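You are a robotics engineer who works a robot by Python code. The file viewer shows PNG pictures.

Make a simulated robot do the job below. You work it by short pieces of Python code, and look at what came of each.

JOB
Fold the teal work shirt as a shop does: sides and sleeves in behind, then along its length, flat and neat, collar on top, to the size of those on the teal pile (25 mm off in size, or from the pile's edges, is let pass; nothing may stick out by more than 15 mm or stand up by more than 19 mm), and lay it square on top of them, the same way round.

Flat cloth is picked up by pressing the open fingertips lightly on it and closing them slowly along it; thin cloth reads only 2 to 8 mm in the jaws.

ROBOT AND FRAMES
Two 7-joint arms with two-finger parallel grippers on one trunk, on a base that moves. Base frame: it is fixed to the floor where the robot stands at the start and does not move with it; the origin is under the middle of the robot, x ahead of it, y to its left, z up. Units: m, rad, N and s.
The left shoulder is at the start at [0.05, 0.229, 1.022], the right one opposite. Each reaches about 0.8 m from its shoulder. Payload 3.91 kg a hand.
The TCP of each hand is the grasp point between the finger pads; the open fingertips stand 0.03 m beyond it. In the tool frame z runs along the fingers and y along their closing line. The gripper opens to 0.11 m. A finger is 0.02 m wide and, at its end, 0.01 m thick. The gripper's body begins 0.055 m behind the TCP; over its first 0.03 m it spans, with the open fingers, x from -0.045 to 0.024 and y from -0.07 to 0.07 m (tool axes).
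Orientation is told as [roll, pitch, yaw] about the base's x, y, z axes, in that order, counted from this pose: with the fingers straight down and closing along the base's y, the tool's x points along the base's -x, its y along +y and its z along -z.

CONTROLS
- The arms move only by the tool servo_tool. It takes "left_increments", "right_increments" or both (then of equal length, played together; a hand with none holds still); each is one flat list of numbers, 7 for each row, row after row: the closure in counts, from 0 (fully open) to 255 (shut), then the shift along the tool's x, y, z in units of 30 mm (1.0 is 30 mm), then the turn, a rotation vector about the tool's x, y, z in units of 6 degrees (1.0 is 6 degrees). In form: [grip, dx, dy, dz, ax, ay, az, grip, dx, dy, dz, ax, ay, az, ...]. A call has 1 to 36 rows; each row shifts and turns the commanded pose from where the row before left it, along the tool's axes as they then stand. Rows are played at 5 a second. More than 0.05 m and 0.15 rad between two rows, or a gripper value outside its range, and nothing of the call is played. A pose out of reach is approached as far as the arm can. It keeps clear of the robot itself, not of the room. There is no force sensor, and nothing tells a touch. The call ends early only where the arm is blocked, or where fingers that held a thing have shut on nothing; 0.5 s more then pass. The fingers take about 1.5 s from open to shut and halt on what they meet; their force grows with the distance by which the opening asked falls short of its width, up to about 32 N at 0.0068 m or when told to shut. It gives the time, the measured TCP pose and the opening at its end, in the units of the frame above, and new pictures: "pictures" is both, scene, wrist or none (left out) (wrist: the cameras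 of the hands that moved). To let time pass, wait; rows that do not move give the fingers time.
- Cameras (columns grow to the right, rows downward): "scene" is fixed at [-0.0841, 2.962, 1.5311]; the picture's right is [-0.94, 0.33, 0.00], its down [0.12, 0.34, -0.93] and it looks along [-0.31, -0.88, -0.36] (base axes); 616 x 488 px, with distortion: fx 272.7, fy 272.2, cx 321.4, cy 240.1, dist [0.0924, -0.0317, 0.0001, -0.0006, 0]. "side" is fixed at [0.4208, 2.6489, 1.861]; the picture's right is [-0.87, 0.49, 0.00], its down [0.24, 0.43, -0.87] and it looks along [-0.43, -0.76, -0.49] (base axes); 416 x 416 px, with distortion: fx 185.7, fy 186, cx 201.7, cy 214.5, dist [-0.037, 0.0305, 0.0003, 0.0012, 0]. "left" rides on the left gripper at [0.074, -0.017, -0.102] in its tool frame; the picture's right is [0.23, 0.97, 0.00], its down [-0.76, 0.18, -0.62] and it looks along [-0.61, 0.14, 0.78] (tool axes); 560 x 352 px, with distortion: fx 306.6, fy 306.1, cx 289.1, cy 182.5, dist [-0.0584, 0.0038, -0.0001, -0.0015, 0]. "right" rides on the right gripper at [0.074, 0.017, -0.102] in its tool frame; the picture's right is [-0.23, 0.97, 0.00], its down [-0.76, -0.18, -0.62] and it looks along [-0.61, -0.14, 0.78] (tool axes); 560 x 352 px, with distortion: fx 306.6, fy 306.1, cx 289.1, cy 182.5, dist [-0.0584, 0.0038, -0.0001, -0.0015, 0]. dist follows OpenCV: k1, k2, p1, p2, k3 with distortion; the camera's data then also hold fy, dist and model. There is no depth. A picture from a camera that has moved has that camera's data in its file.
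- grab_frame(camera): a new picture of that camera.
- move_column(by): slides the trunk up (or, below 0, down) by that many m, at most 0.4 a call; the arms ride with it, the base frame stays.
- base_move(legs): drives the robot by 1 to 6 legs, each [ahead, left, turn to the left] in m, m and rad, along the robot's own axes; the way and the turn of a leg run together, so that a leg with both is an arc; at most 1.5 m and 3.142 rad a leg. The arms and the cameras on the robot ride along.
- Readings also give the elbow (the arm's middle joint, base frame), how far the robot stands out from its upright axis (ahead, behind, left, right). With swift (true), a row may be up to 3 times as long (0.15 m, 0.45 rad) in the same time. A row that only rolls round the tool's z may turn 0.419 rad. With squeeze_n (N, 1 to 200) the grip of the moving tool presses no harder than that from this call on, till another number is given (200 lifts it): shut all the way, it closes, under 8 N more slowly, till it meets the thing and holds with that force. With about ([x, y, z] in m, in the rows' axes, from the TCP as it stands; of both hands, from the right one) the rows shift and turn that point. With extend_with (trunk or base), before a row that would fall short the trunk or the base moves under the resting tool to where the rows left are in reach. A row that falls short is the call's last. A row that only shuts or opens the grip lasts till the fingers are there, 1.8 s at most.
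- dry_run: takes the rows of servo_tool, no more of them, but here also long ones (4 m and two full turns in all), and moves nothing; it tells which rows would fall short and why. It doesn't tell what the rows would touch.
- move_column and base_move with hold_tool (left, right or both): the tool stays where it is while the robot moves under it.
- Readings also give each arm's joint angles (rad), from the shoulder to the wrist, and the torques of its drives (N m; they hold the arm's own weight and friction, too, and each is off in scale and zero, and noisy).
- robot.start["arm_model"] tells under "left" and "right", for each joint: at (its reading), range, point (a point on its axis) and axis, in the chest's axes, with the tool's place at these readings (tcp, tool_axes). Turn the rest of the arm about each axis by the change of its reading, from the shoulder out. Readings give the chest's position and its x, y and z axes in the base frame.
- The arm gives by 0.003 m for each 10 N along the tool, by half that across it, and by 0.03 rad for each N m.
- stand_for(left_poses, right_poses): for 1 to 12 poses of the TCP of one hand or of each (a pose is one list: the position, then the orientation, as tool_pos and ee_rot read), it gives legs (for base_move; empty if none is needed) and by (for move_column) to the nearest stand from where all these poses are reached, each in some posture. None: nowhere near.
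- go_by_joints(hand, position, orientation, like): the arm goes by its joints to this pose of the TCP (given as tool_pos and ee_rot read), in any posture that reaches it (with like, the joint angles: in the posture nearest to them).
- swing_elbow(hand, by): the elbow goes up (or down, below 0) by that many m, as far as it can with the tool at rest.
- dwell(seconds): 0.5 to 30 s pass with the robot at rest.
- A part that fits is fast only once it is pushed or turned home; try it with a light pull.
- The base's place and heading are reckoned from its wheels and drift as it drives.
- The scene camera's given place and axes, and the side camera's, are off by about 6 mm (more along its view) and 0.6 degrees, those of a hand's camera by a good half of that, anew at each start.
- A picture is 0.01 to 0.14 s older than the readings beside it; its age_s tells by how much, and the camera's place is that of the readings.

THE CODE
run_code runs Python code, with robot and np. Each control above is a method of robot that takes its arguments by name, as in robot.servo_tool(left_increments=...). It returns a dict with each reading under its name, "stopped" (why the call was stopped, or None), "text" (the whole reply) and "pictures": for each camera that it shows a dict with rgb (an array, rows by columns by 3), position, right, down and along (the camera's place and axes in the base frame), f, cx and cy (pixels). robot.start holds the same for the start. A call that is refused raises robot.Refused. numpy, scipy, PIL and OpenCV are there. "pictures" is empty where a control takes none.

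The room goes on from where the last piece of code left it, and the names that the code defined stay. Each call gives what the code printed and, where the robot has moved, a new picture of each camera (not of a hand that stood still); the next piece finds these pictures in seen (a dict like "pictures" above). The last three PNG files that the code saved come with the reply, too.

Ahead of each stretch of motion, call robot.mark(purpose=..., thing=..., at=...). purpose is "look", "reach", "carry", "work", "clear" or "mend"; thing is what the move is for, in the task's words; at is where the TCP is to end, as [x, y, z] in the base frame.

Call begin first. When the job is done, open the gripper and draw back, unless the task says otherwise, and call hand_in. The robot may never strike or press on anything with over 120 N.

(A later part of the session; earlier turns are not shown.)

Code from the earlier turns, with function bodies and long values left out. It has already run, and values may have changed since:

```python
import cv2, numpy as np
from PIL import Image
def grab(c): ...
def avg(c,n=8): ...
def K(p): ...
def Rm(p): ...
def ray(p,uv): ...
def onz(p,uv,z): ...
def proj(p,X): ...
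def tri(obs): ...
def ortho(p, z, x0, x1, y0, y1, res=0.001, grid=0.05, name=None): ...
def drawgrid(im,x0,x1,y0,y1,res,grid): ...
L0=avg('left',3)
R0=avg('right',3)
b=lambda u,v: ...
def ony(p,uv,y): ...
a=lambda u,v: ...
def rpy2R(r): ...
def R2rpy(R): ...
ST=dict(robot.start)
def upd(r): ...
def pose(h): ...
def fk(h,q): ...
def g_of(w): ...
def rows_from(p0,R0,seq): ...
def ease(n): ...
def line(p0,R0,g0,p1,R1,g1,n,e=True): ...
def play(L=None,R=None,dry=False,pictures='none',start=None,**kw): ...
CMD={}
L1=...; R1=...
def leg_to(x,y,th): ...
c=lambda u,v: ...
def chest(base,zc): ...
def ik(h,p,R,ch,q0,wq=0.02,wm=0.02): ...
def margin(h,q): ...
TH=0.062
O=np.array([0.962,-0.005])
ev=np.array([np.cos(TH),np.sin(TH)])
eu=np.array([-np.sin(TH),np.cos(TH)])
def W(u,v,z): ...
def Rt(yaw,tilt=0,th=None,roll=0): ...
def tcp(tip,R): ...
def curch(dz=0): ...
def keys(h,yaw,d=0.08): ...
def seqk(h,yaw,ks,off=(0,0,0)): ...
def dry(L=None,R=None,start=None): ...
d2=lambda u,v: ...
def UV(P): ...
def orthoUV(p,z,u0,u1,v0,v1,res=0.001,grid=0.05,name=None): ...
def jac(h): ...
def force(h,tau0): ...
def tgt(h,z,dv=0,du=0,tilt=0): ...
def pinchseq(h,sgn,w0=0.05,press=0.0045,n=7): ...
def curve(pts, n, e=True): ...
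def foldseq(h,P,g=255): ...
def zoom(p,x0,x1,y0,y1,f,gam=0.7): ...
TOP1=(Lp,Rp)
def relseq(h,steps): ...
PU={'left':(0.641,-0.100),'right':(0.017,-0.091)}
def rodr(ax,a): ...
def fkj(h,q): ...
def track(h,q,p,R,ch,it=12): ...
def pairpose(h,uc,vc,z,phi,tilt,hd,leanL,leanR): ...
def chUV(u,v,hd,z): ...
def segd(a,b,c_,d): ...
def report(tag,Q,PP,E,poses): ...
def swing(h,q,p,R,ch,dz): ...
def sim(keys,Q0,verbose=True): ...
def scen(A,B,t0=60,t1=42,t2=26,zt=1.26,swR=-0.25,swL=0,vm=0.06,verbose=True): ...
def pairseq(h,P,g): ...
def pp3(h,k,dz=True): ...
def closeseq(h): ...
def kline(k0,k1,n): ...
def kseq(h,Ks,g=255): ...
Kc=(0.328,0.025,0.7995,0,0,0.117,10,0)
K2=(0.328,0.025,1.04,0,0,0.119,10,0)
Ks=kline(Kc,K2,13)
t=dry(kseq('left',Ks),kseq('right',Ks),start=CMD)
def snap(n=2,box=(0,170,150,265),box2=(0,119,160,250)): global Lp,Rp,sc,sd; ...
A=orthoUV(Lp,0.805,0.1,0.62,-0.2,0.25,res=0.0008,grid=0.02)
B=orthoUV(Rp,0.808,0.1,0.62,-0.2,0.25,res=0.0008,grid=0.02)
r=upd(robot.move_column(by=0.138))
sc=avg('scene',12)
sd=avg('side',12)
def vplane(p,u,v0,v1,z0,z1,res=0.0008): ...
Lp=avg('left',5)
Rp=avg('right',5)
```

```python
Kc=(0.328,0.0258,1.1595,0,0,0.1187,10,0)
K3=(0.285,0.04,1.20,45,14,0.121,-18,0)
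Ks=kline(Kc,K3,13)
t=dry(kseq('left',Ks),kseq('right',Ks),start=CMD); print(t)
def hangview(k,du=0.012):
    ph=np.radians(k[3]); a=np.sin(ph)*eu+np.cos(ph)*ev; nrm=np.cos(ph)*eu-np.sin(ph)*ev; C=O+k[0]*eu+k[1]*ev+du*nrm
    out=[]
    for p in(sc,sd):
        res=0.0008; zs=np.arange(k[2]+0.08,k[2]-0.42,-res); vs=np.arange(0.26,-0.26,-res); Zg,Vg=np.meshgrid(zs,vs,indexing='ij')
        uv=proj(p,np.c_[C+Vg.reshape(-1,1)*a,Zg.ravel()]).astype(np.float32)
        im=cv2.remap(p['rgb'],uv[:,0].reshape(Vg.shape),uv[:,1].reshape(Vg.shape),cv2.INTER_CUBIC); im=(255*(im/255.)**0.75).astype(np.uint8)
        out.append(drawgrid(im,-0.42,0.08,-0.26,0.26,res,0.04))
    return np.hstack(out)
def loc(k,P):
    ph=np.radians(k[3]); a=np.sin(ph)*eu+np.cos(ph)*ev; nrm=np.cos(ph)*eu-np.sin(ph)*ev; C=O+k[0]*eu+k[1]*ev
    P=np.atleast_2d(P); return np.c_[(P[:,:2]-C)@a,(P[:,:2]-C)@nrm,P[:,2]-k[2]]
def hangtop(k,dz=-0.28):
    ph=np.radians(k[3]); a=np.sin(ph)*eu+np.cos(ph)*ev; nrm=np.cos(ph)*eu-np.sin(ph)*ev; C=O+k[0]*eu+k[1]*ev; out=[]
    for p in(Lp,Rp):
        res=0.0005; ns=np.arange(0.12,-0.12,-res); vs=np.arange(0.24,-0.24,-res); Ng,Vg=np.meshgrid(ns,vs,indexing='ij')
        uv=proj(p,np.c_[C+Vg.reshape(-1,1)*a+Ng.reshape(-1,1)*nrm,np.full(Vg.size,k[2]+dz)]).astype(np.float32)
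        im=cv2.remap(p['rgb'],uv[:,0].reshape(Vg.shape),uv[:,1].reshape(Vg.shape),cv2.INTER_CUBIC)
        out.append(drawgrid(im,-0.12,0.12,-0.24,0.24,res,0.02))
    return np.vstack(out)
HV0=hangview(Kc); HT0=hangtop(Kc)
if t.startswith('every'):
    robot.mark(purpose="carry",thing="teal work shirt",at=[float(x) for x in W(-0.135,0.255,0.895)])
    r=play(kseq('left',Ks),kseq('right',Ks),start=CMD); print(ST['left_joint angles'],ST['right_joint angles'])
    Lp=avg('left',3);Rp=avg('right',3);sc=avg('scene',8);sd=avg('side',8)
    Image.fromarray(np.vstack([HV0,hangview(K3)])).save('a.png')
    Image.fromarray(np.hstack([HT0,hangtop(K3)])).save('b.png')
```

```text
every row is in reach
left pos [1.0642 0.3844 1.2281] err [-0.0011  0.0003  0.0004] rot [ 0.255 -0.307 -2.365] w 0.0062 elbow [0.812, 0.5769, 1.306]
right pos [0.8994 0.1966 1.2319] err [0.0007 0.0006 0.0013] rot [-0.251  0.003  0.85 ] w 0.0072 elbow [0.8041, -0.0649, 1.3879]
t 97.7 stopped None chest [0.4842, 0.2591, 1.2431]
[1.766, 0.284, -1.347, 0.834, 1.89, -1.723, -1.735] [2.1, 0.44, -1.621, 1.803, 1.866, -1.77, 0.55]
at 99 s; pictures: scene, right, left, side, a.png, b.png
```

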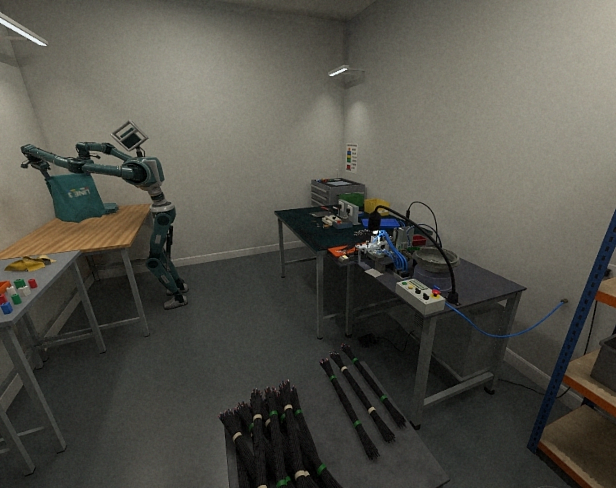

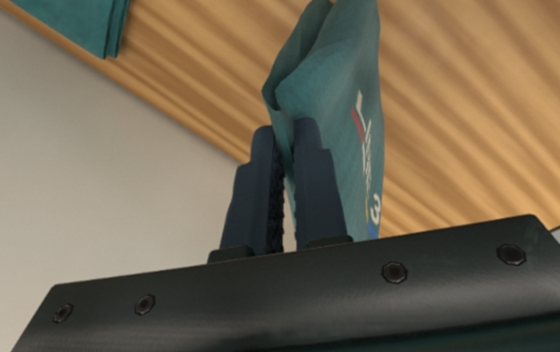

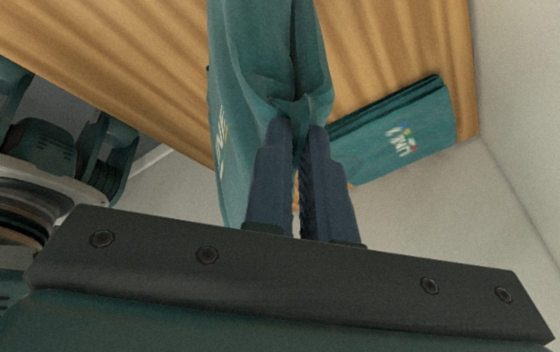

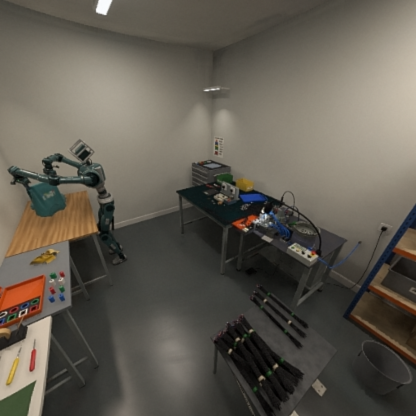

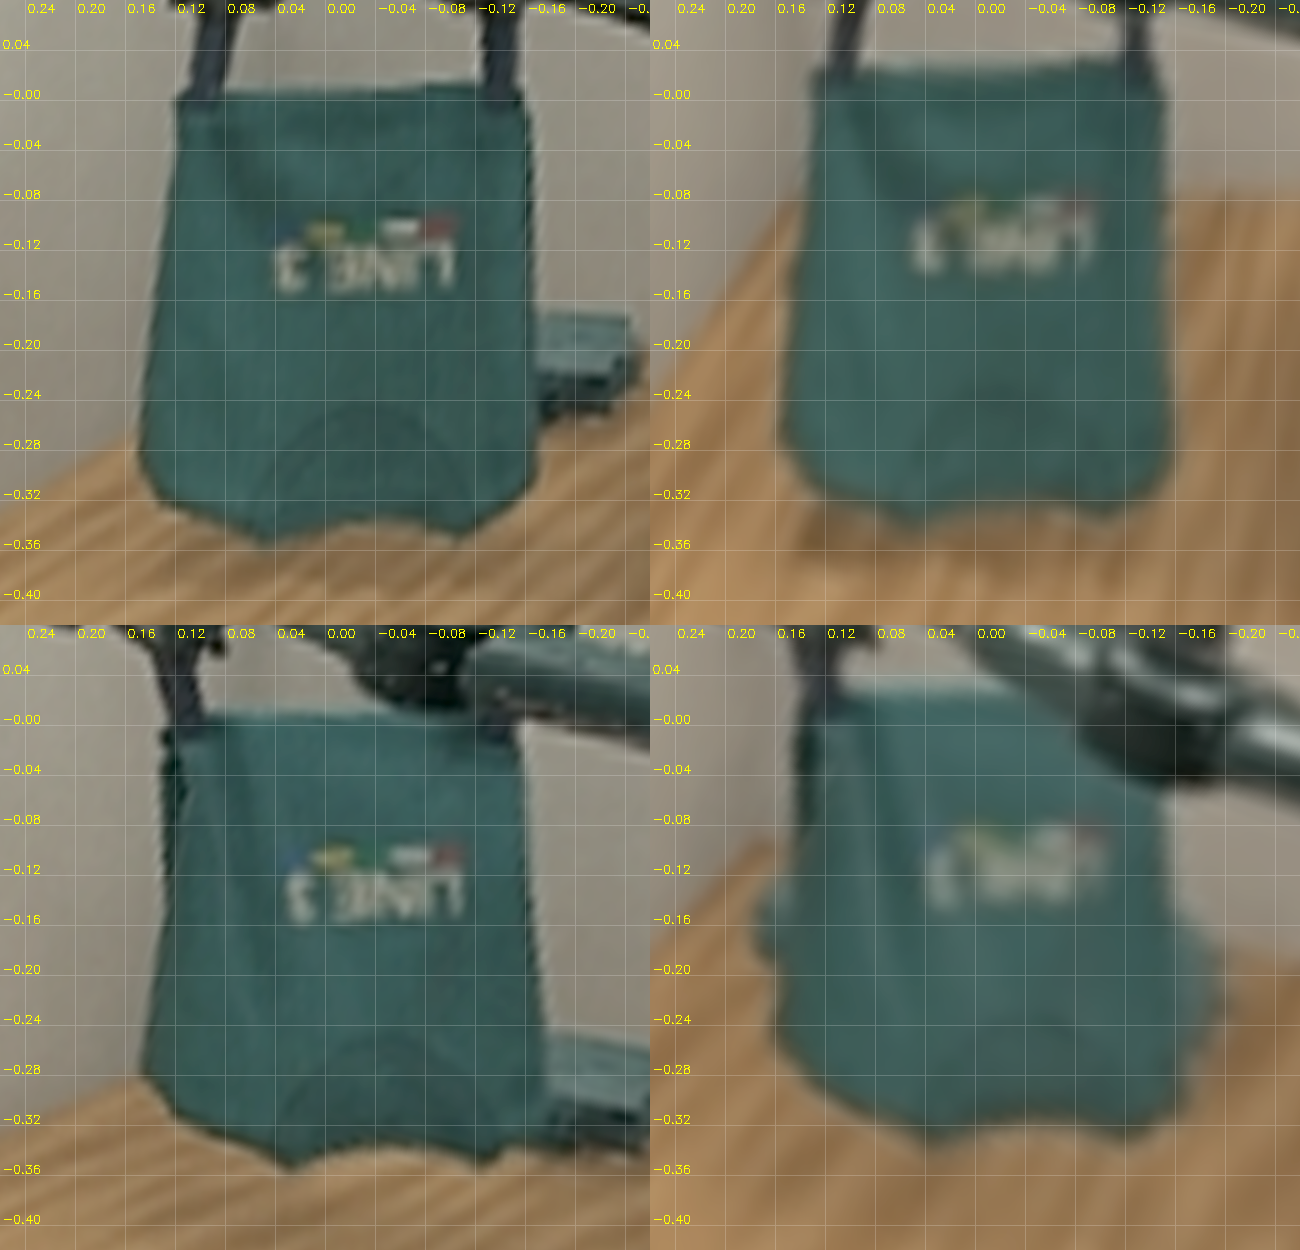

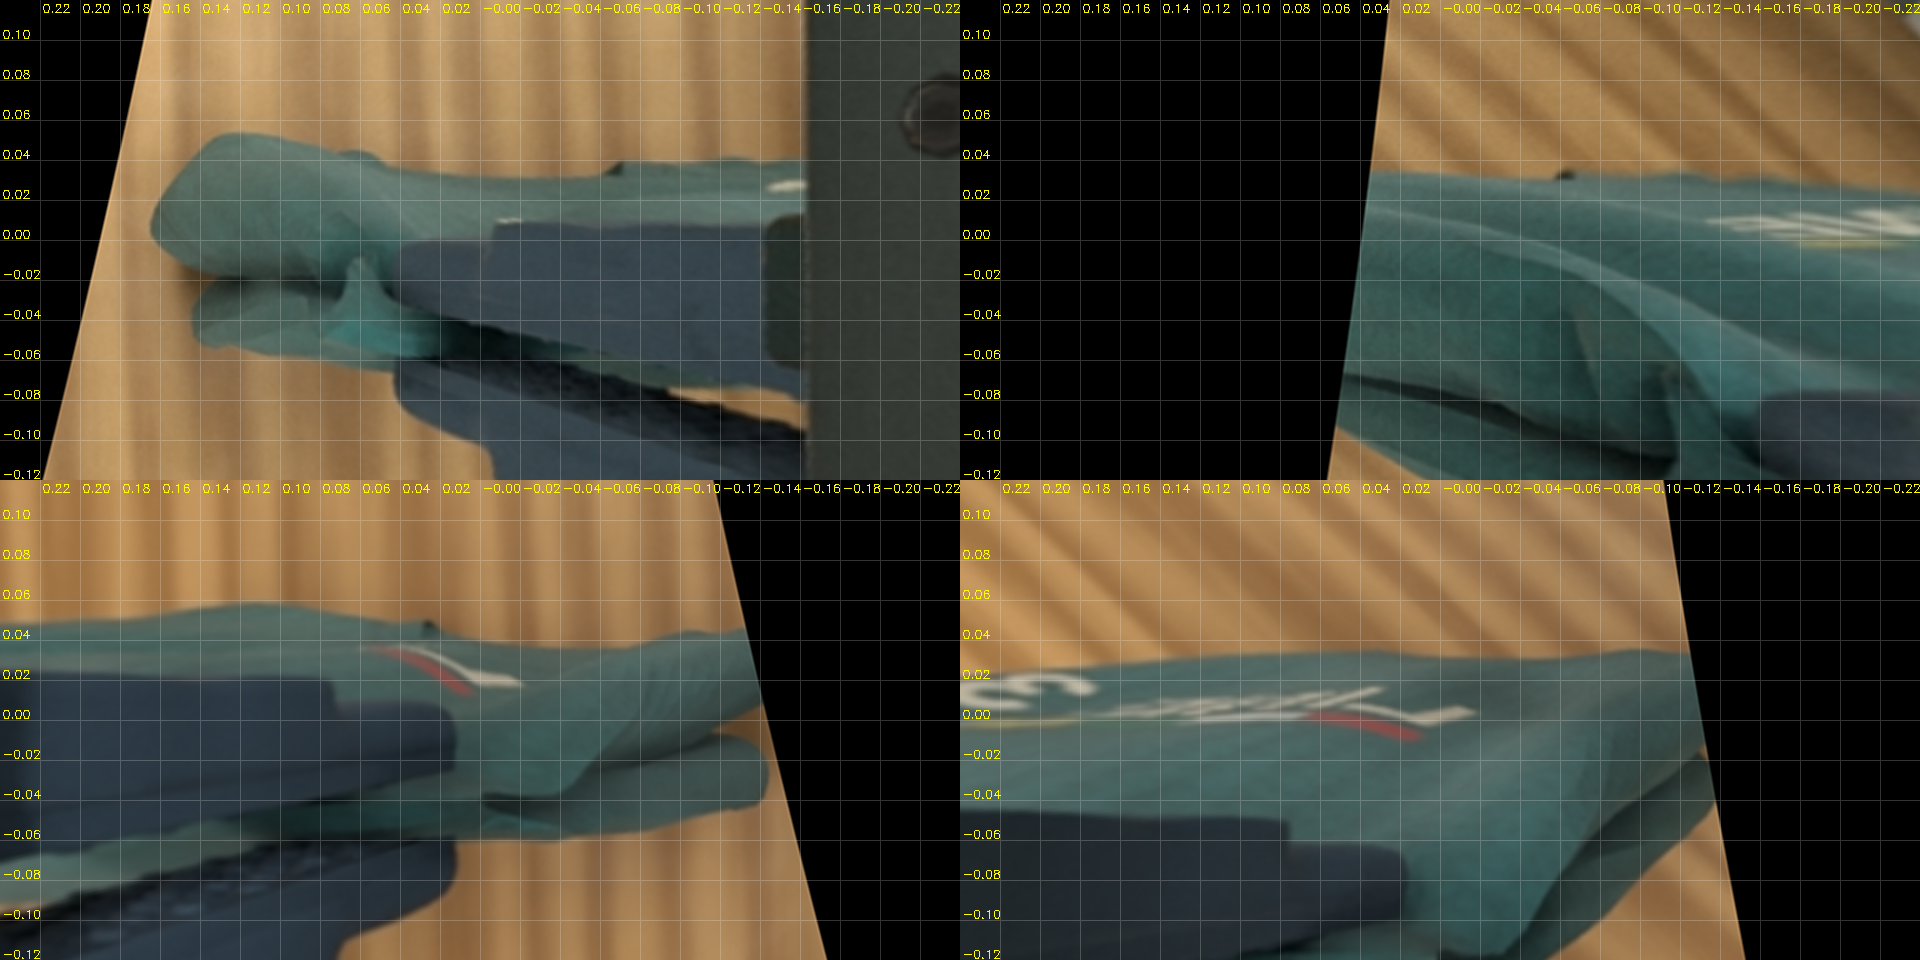

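```python
Qn={h:np.array(ST[h+'_joint angles']) for h in PU}
Bn=(0.293,-0.4605,0,1.243)
for Bs in((0.46,-0.46,-8,1.243),(0.50,-0.46,-15,1.243)):
    keys=[('now',K3,Bn),('base',(0.285+Bs[0]-0.293,0.04,1.20,45+Bs[2],14,0.121,-18,0),Bs),
     ('hi',(0.715,-0.01,1.165,0,-22,0.119,10,0),Bs),('mid',(0.55,-0.01,0.99,0,-5,0.119,10,0),Bs),('low',(0.40,-0.01,0.845,0,10,0.119,10,0),Bs),('end',(0.35,-0.01,0.818,0,12,0.118,10,0),Bs),('rel',(0.315,-0.01,0.85,0,18,0.118,12,0),Bs)]
    sim(keys,Qn); print()
```

```text
now err 0.000 0.000 L [ 1.77  0.28 -1.35  0.82  1.89 -1.72 -1.75] R [ 2.1   0.45 -1.62  1.81  1.86 -1.76  0.56] m 0.28 0.25 Relb [-0.05 -0.16  1.39] d 0.25
base err 0.000 0.000 L [ 1.76  0.43 -1.34  0.9   1.89 -1.77 -1.82] R [ 2.09  0.23 -1.61  1.67  1.89 -1.75  0.63] m 0.24 0.26 Relb [ 0.14 -0.19  1.39] d 0.25
hi err 0.000 0.016 L [ 1.89  0.78 -1.64  1.53  1.39 -1.9  -2.38] R [ 1.99 -0.4  -1.53  1.19  2.01 -1.21  1.48] m 0.11 0.00 Relb [ 0.33 -0.17  1.36] d 0.13
mid err 0.000 0.000 L [ 1.54  0.55 -1.64  1.49  1.35 -1.48 -2.05] R [ 1.85 -0.16 -1.91  1.67  1.82 -1.09  1.59] m 0.53 0.25 Relb [ 0.25 -0.14  1.32] d 0.17
low err 0.000 0.000 L [ 1.24  0.2  -1.64  1.09  1.26 -1.07 -2.03] R [ 1.69 -0.07 -2.31  1.76  1.58 -0.99  1.64] m 0.60 0.26 Relb [ 0.22 -0.13  1.27] d 0.17
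end err 0.000 0.000 L [ 1.18  0.02 -1.63  0.85  1.27 -1.   -2.08] R [ 1.67  0.   -2.41  1.78  1.49 -0.94  1.63] m 0.43 0.16 Relb [ 0.2  -0.13  1.26] d 0.16
rel err 0.000 0.000 L [ 1.21  0.02 -1.6   0.92  1.25 -0.95 -2.02] R [ 1.76  0.03 -2.42  1.86  1.55 -1.03  1.61] m 0.43 0.15 Relb [ 0.19 -0.14  1.29] d 0.16

now err 0.000 0.000 L [ 1.77  0.28 -1.35  0.82  1.89 -1.72 -1.75] R [ 2.1   0.45 -1.62  1.81  1.86 -1.76  0.56] m 0.28 0.25 Relb [-0.05 -0.16  1.39] d 0.25
base err 0.000 0.000 L [ 1.76  0.57 -1.33  0.96  1.9  -1.81 -1.88] R [ 2.1   0.05 -1.6   1.53  1.91 -1.74  0.68] m 0.19 0.26 Relb [ 0.2  -0.21  1.4 ] d 0.25
hi err 0.000 0.009 L [ 1.88  0.88 -1.61  1.63  1.4  -1.97 -2.26] R [ 1.98 -0.4  -1.5   1.26  2.01 -1.22  1.42] m 0.04 0.00 Relb [ 0.33 -0.19  1.35] d 0.15
mid err 0.000 0.000 L [ 1.53  0.63 -1.62  1.57  1.34 -1.51 -1.94] R [ 1.84 -0.15 -1.89  1.69  1.81 -1.1   1.49] m 0.50 0.25 Relb [ 0.25 -0.17  1.32] d 0.18
low err 0.000 0.000 L [ 1.23  0.27 -1.63  1.14  1.22 -1.08 -1.91] R [ 1.68 -0.06 -2.3   1.74  1.55 -1.01  1.51] m 0.67 0.27 Relb [ 0.22 -0.16  1.26] d 0.18
end err 0.000 0.000 L [ 1.18  0.09 -1.62  0.9   1.23 -1.01 -1.97] R [ 1.65  0.01 -2.39  1.75  1.47 -0.96  1.49] m 0.49 0.17 Relb [ 0.2  -0.17  1.25] d 0.17
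rel err 0.000 0.000 L [ 1.21  0.09 -1.59  0.95  1.21 -0.96 -1.91] R [ 1.75  0.04 -2.4   1.82  1.51 -1.04  1.47] m 0.49 0.16 Relb [ 0.19 -0.17  1.28] d 0.17
at 99 s; pictures: none, as the robot has not moved
```

```python
for Bs,t0 in(((0.53,-0.46,-15,1.243),-22),((0.55,-0.47,-20,1.243),-15)):
    keys=[('now',K3,Bn),('base',(0.285+Bs[0]-0.293,0.04,1.20,45+Bs[2],14,0.121,-18,0),Bs),
     ('hi',(0.705,-0.01,1.155,0,t0,0.119,10,0),Bs),('mid',(0.55,-0.01,0.99,0,-5,0.119,10,0),Bs),('low',(0.40,-0.01,0.845,0,8,0.119,10,0),Bs),('end',(0.35,-0.01,0.818,0,10,0.118,10,0),Bs),('rel',(0.315,-0.01,0.85,0,18,0.118,12,0),Bs),('look',(0.55,-0.01,1.0,0,0,0.118,10,0),Bs),('collar',(0.70,-0.01,0.805,0,0,0.10,5,0),Bs)]
    sim(keys,Qn); print()
```

```text
now err 0.000 0.000 L [ 1.77  0.28 -1.35  0.82  1.89 -1.72 -1.75] R [ 2.1   0.45 -1.62  1.81  1.86 -1.76  0.56] m 0.28 0.25 Relb [-0.05 -0.16  1.39] d 0.25
base err 0.000 0.000 L [ 1.76  0.57 -1.33  0.96  1.9  -1.81 -1.88] R [ 2.1   0.05 -1.6   1.53  1.91 -1.74  0.68] m 0.19 0.26 Relb [ 0.23 -0.21  1.4 ] d 0.25
hi err 0.000 0.000 L [ 1.86  0.78 -1.62  1.61  1.42 -1.96 -2.18] R [ 1.95 -0.28 -1.52  1.43  1.98 -1.19  1.45] m 0.05 0.12 Relb [ 0.33 -0.18  1.35] d 0.16
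mid err 0.000 0.000 L [ 1.53  0.54 -1.62  1.51  1.34 -1.52 -1.91] R [ 1.82 -0.05 -1.89  1.77  1.77 -1.11  1.49] m 0.49 0.35 Relb [ 0.25 -0.17  1.31] d 0.18
low err 0.000 0.000 L [ 1.24  0.14 -1.64  1.    1.24 -1.11 -1.93] R [ 1.67  0.08 -2.28  1.81  1.48 -1.    1.47] m 0.55 0.28 Relb [ 0.21 -0.17  1.26] d 0.18
end err 0.000 0.000 L [ 1.19 -0.06 -1.62  0.68  1.26 -1.03 -2.04] R [ 1.64  0.15 -2.38  1.8   1.4  -0.96  1.43] m 0.34 0.19 Relb [ 0.18 -0.18  1.25] d 0.17
rel err 0.000 0.000 L [ 1.21 -0.03 -1.58  0.79  1.24 -0.95 -1.96] R [ 1.73  0.15 -2.4   1.85  1.45 -1.07  1.44] m 0.37 0.17 Relb [ 0.18 -0.18  1.28] d 0.17
look err 0.000 0.000 L [ 1.53  0.6  -1.59  1.55  1.37 -1.47 -1.92] R [ 1.87 -0.12 -1.89  1.72  1.83 -1.19  1.48] m 0.54 0.29 Relb [ 0.27 -0.17  1.33] d 0.18
collar err 0.000 0.156 L [ 1.19  0.87 -1.72  1.48  1.27 -1.06 -2.17] R [ 1.03 -0.4  -1.84  0.84  1.21 -1.32  1.28] m 0.84 0.00 Relb [ 0.37 -0.21  1.1 ] d 0.17

now err 0.000 0.000 L [ 1.77  0.28 -1.35  0.82  1.89 -1.72 -1.75] R [ 2.1   0.45 -1.62  1.81  1.86 -1.76  0.56] m 0.28 0.25 Relb [-0.05 -0.16  1.39] d 0.25
base err 0.000 0.000 L [ 1.76  0.64 -1.34  0.93  1.89 -1.85 -1.97] R [ 2.1  -0.1  -1.59  1.38  1.91 -1.75  0.68] m 0.15 0.26 Relb [ 0.27 -0.23  1.4 ] d 0.25
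hi err 0.000 0.000 L [ 1.84  0.92 -1.55  1.65  1.46 -1.93 -2.15] R [ 1.98 -0.4  -1.5   1.28  2.02 -1.33  1.34] m 0.08 0.01 Relb [ 0.36 -0.21  1.35] d 0.17
mid err 0.000 0.000 L [ 1.52  0.61 -1.61  1.52  1.34 -1.53 -1.88] R [ 1.8  -0.08 -1.87  1.71  1.78 -1.14  1.37] m 0.48 0.32 Relb [ 0.26 -0.2   1.31] d 0.19
low err 0.000 0.000 L [ 1.24  0.21 -1.62  1.    1.24 -1.11 -1.9 ] R [ 1.64  0.05 -2.25  1.72  1.5  -1.03  1.33] m 0.61 0.32 Relb [ 0.21 -0.21  1.25] d 0.18
end err 0.000 0.000 L [ 1.19 -0.01 -1.6   0.68  1.26 -1.03 -2.01] R [ 1.61  0.13 -2.33  1.7   1.43 -0.98  1.28] m 0.39 0.24 Relb [ 0.19 -0.22  1.24] d 0.17
rel err 0.000 0.000 L [ 1.22  0.02 -1.57  0.78  1.24 -0.95 -1.93] R [ 1.7   0.13 -2.36  1.75  1.46 -1.09  1.29] m 0.42 0.21 Relb [ 0.19 -0.22  1.27] d 0.17
look err 0.000 0.000 L [ 1.52  0.67 -1.58  1.57  1.37 -1.47 -1.88] R [ 1.84 -0.14 -1.87  1.66  1.82 -1.22  1.37] m 0.53 0.26 Relb [ 0.28 -0.2   1.32] d 0.18
collar err 0.000 0.176 L [ 1.18  0.94 -1.71  1.51  1.26 -1.05 -2.12] R [ 1.   -0.4  -1.82  0.82  1.16 -1.34  1.19] m 0.85 0.00 Relb [ 0.37 -0.24  1.09] d 0.18
at 99 s; pictures: none, as the robot has not moved
```

```python
X,e=tri([(L0,(373,68)),(L1,(377,78))]); print('leg foot',UV(X),e)
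print('on floor',UV(onz(L0,[(373,68)],0.0)),UV(onz(L1,[(377,78)],0.0)),'right foot',UV(onz(R0,[(192,103)],0.0)),UV(onz(R1,[(266,81)],0.0)))
print('L0 leg top',[UV(onz(L0,[(432,175)],z))[0] for z in (0.6,0.7)])
Image.fromarray(np.hstack([zoom(TOP1[0],0,200,0,260,3),zoom(TOP1[1],400,560,0,260,3)])).save('a.png')
for z in(0.42,0.5):
    print(z,'left knee outer',UV(onz(TOP1[0],[(135,52)],z)),'right knee outer',UV(onz(TOP1[1],[(443,18)],z)))
im=Lp['rgb'].copy(); print(UV([Lp['position']]))
Image.fromarray(zoom(Lp,0,200,30,260,4)).save('b.png')
```

```text
leg foot [[ 0.8146 -0.2708 -0.1107]] [array([-0.2,  0.1]), array([ 0.1, -0.1])]
on floor [[ 0.7798 -0.3005  0.    ]] [[ 0.7758 -0.3031  0.    ]] right foot [[-0.4689 -0.2927  0.    ]] [[-0.4741 -0.292   0.    ]]
L0 leg top [array([ 0.7971, -0.2572,  0.6   ]), array([ 0.7266, -0.3209,  0.7   ])]
0.42 left knee outer [[ 0.4103 -0.5602  0.42  ]] right knee outer [[ 0.1655 -0.5469  0.42  ]]
0.5 left knee outer [[ 0.4424 -0.5125  0.5   ]] right knee outer [[ 0.1422 -0.5003  0.5   ]]
[[0.4785 0.173  1.2956]]
at 99 s; pictures: a.png, b.png
```

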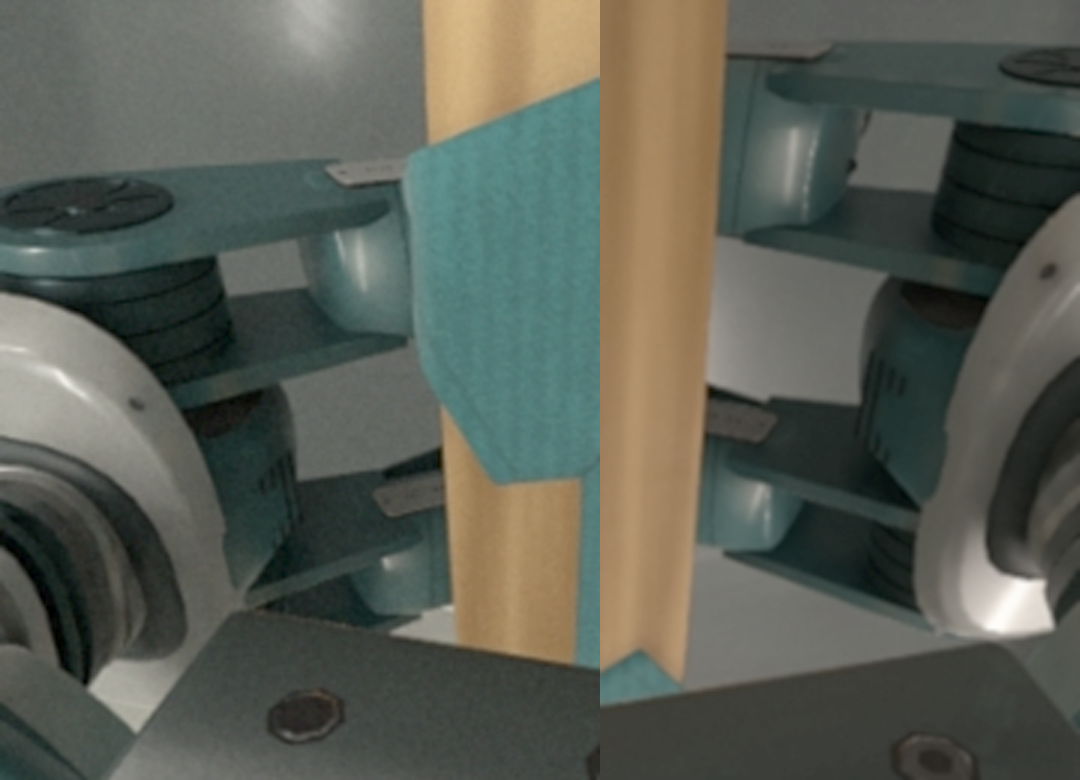

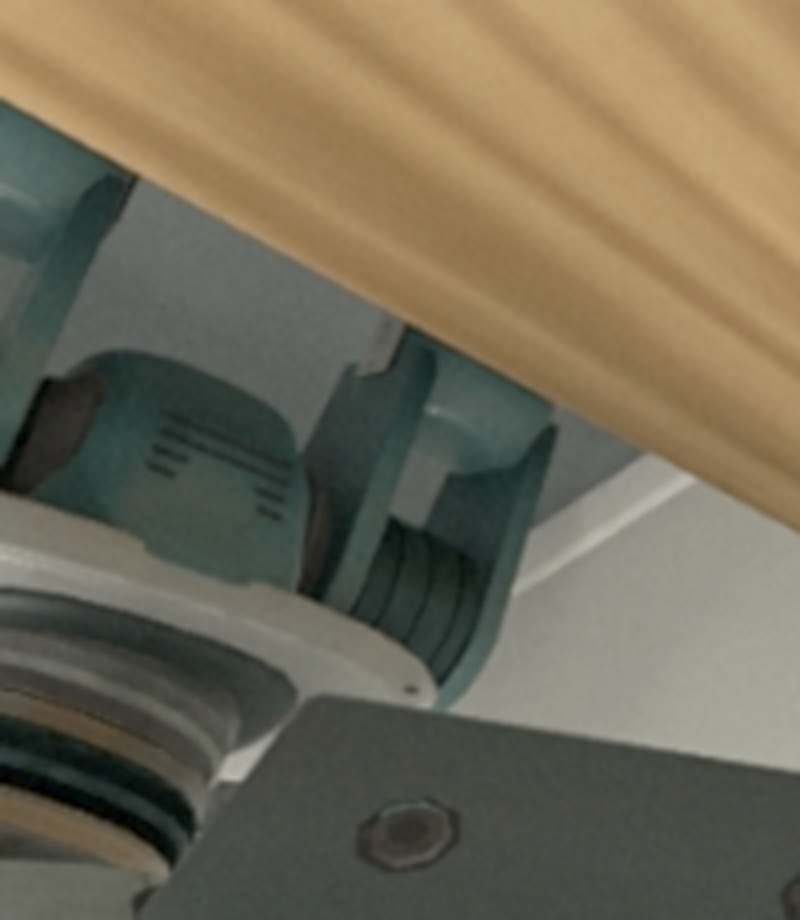

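```python
def baseUV():
    A=np.array(ST['chest axes']); return np.r_[UV([ST['chest position']])[0][:2],np.degrees(np.arctan2(A[0,1],A[0,0])-TH),ST['chest position'][2]]
def goto(u,v,hd,**kw):
    P=W(u,v,0); r=upd(robot.base_move(legs=[leg_to(P[0]+0.0035,P[1]+0.003,TH+np.radians(hd)+0.003)],**kw))
    for h in PU: CMD[h]=pose(h)
    print('base',baseUV(),r['stopped'],'t',r['t']); return r
def tipUV(h): p,R=pose(h); return UV([p+0.03*R[:,2]])[0]
def curK(tilt,lL,lR):
    a,b=tipUV('left'),tipUV('right'); d=a-b; m=(a+b)/2
    return (m[0],m[1],m[2]-0.00075,np.degrees(np.arctan2(d[0],d[1])),tilt,np.hypot(d[0],d[1])/2,lL,lR)
robot.mark(purpose="mend",thing="teal work shirt, far side swung open",at=[float(x) for x in W(0.33,0.11,0.85)])
goto(0.50,-0.465,-10)
Kc=curK(14,-18,0); print(Kc)
Khi=(0.675,-0.01,1.175,0,-20,0.119,8,0)
Ks=kline(Kc,Khi,13)
lay=curve([(0.675,1.175,-20),(0.645,1.13,-17),(0.53,1.0,-6),(0.385,0.85,7),(0.335,0.822,10),(0.315,0.818,11)],20)
Kl=[(a,-0.01,b,0,c_,0.119,8,0) for a,b,c_ in lay]
print(dry(kseq('left',Ks+Kl),kseq('right',Ks+Kl),start=CMD))
```

```text
base [  0.5017  -0.463  -10.1792   1.2432] None t 101.4
(np.float64(0.4061660462250676), np.float64(0.02851334158181007), np.float64(1.2003729489541286), np.float64(35.116461769296706), 14, np.float64(0.12002240059907995), -18, 0)
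left hand would fall short: row 33 (row 33: joint 2 at its end (1 is at the shoulder); short by 0.008 m and 0.0 rad; the last pose is in reach with the trunk moved by -0.05 m; with extend_with the robot looks for a place from which the rows are in reach)
at 102 s; pictures: scene, right, left, side
```

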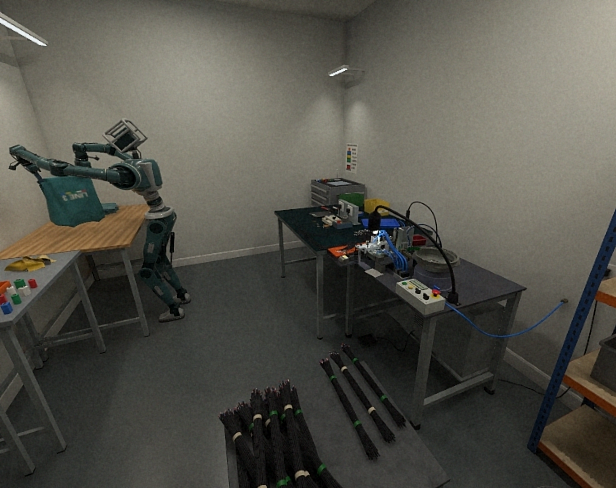

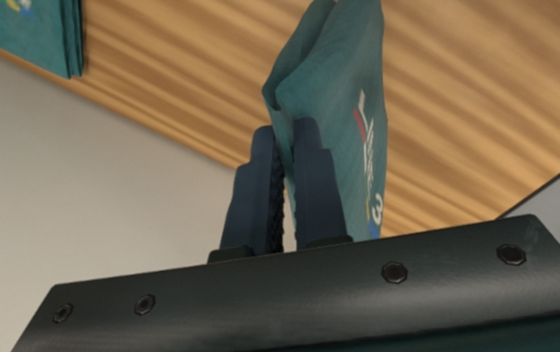

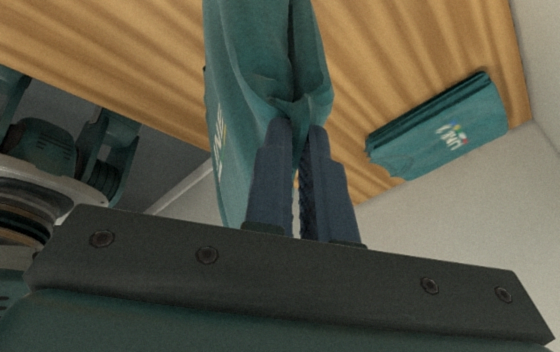

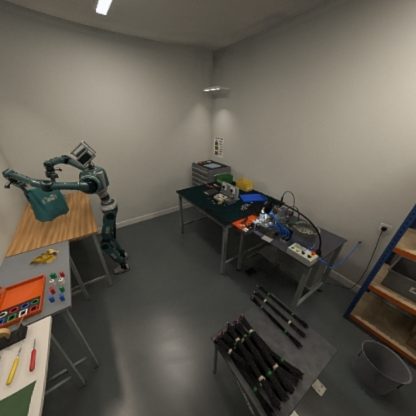

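```python
Khi=(0.69,-0.02,1.17,0,-24,0.119,8,0)
Ks=kline(Kc,Khi,13)
lay=curve([(0.69,1.17,-24),(0.665,1.125,-20),(0.54,1.0,-4),(0.385,0.85,14),(0.335,0.823,18),(0.31,0.818,20)],20)
Kl=[(a,-0.02,b,0,c_,0.119,8,0) for a,b,c_ in lay]
t=dry(kseq('left',Ks+Kl),kseq('right',Ks+Kl),start=CMD); print(t)
if t.startswith('every'):
    r=play(kseq('left',Ks+Kl),kseq('right',Ks+Kl),start=CMD); print(ST['left_joint angles'],ST['right_joint angles'])
    snap(box=(0,170,165,265),box2=(0,119,165,250))
```

```text
every row is in reach
left pos [1.0365 0.3215 0.8466] err [-0.0003  0.0011  0.0007] rot [ 0.354  0.133 -3.03 ] w 0.0061 elbow [0.8179, 0.592, 1.1319]
right pos [0.8032 0.3076 0.8481] err [-0.0002  0.0016  0.0004] rot [-0.347  0.     0.061] w 0.007 elbow [0.783, 0.1319, 1.208]
t 110.4 stopped None chest [0.4685, 0.4684, 1.2438]
[1.204, -0.15, -1.745, 0.586, 1.562, -0.841, -2.204] [1.492, 0.272, -2.236, 1.845, 1.25, -1.29, 1.529]
at 111 s; pictures: scene, right, left, side, a.png, b.png
```

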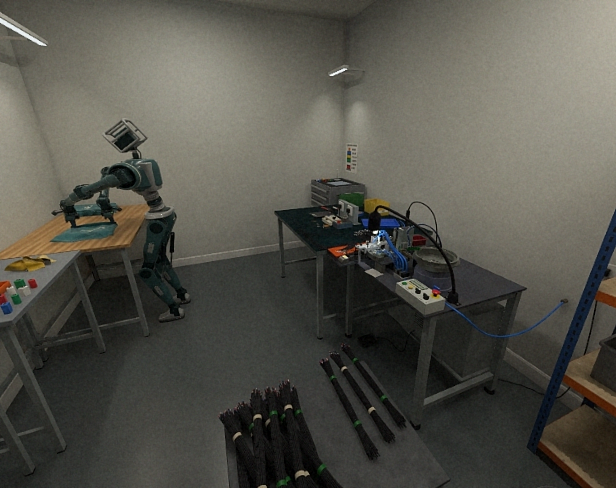

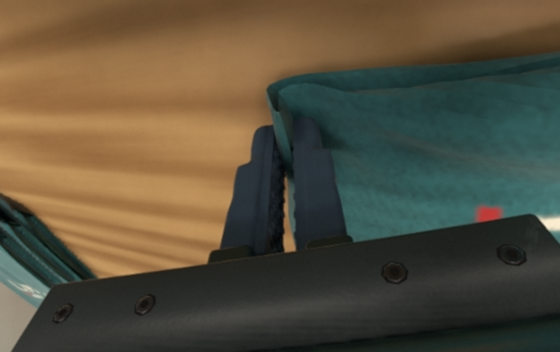

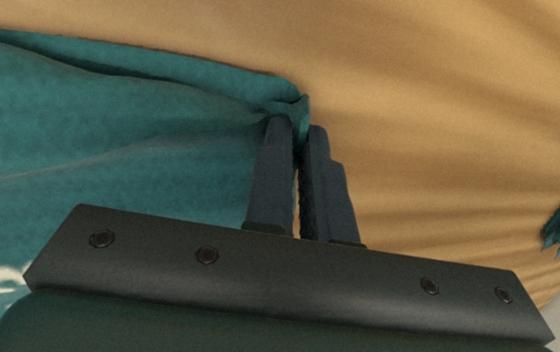

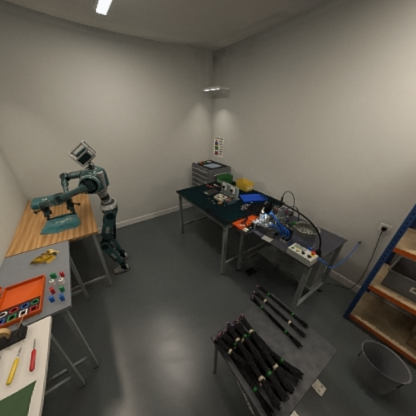

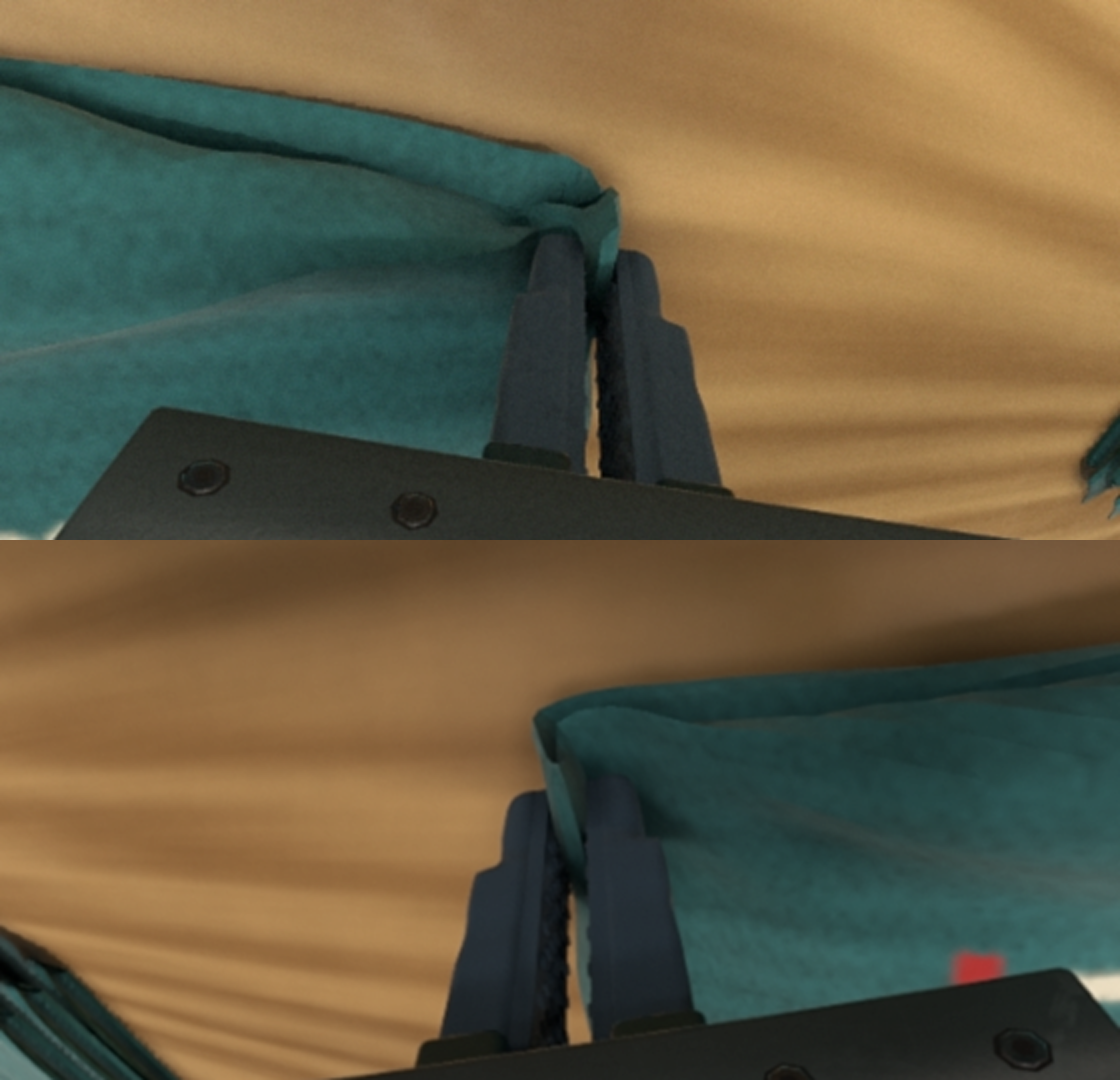

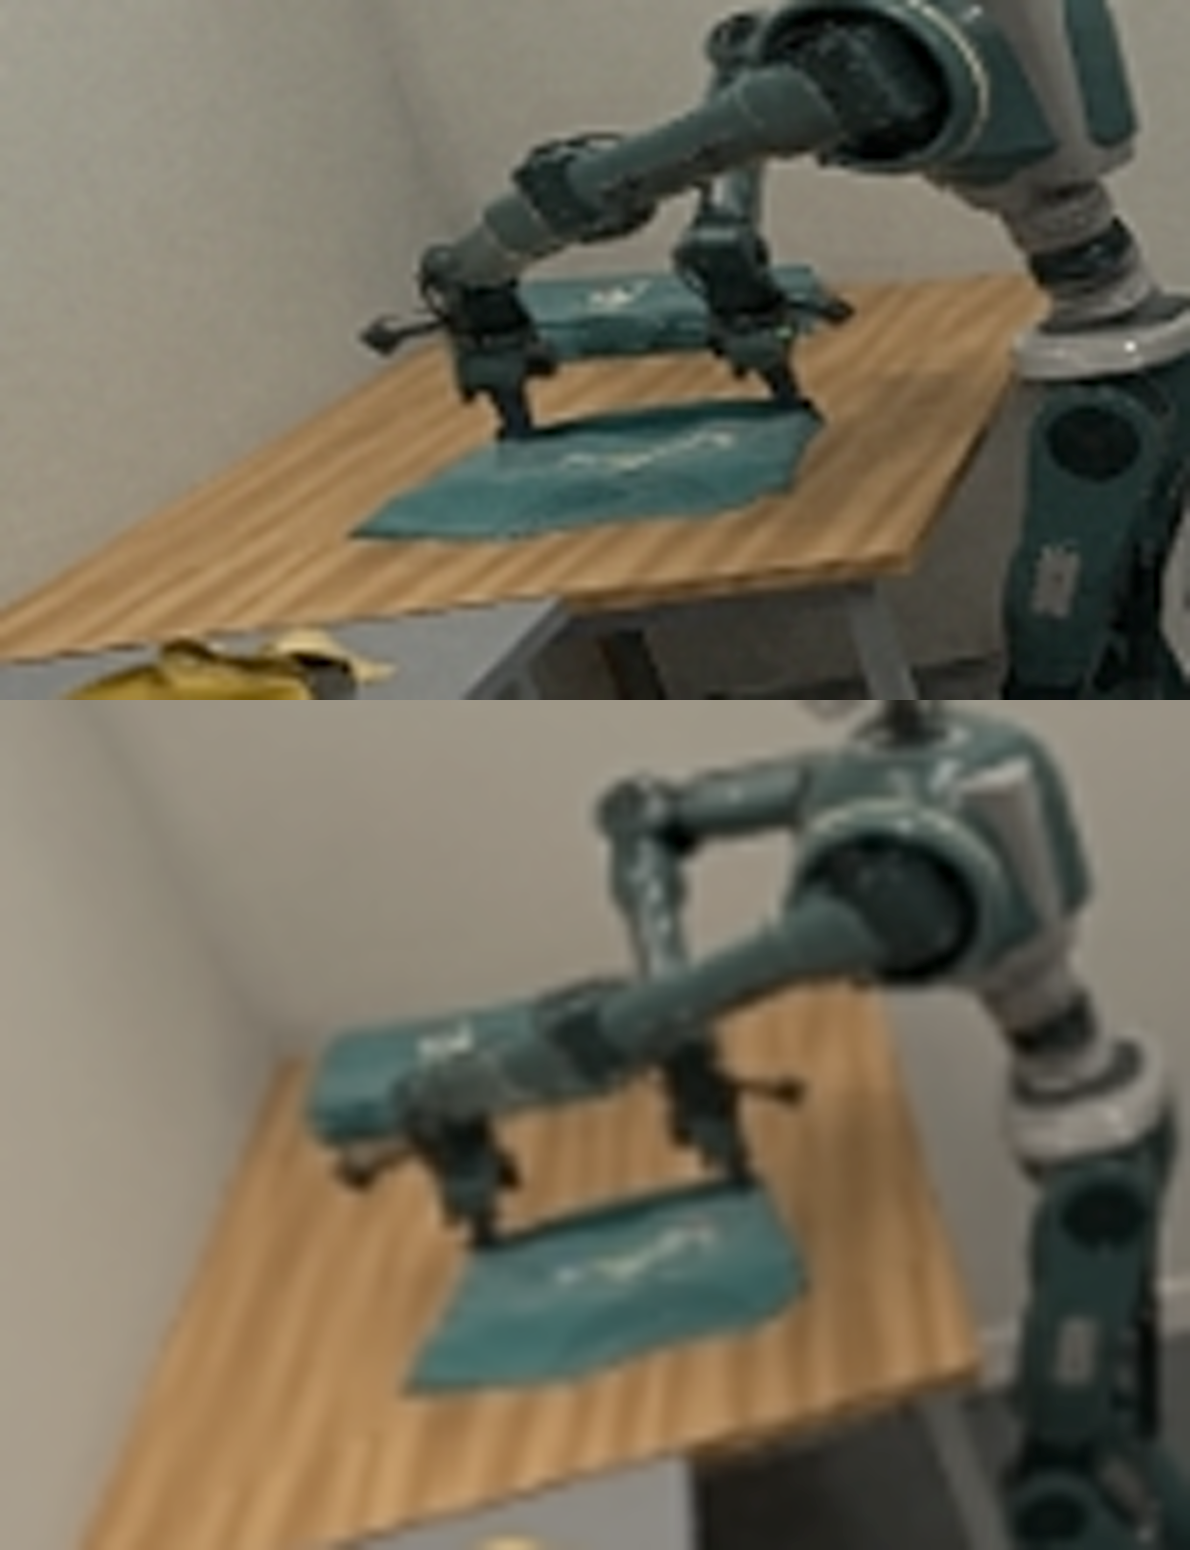

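```python
st=[(0.308,0.818,21,0.016),(0.303,0.820,22,0.028),(0.296,0.823,24,0.04),(0.287,0.828,27,0.05),(0.277,0.838,30,0.05),(0.274,0.86,28,0.05),(0.29,0.90,22,0.06)]
st+=[tuple(x) for x in curve([(0.29,0.90,22,0.06),(0.36,1.0,10,0.09),(0.47,1.06,0,0.11)],7)]
S={h:[(*pp3(h,(a,-0.02,b,0,c_,0.119+0.03*min(1,max(0,(b-0.9)/0.16)),8,0)),g_of(w)) for a,b,c_,w in st] for h in PU}
t=dry(S['left'],S['right'],start=CMD); print(t)
if t.startswith('every'):
    robot.mark(purpose="clear",thing="teal work shirt",at=[float(x) for x in S['left'][-1][0]])
    r=play(S['left'],S['right'],start=CMD)
    snap(box=(0,170,165,265),box2=(0,119,165,250))
    A=orthoUV(Lp,0.81,0.24,0.74,-0.25,0.25,res=0.0007,grid=0.02);B=orthoUV(Rp,0.812,0.24,0.74,-0.25,0.25,res=0.0007,grid=0.02)
    Image.fromarray(np.hstack([A,B])).save('c.png')
```

```text
every row is in reach
left pos [1.0572 0.4723 1.0907] err [-0.0003  0.0005  0.001 ] rot [ 0.003  0.141 -3.077] w 0.1099 elbow [0.8509, 0.713, 1.2898]
right pos [0.7646 0.4545 1.0916] err [0.0004 0.0009 0.0001] rot [ 0.002 -0.002  0.065] w 0.11 elbow [0.7859, 0.1561, 1.308]
t 114.4 stopped None chest [0.4689, 0.4675, 1.2433]
at 114 s; pictures: scene, right, left, side, a.png, b.png, c.png
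```

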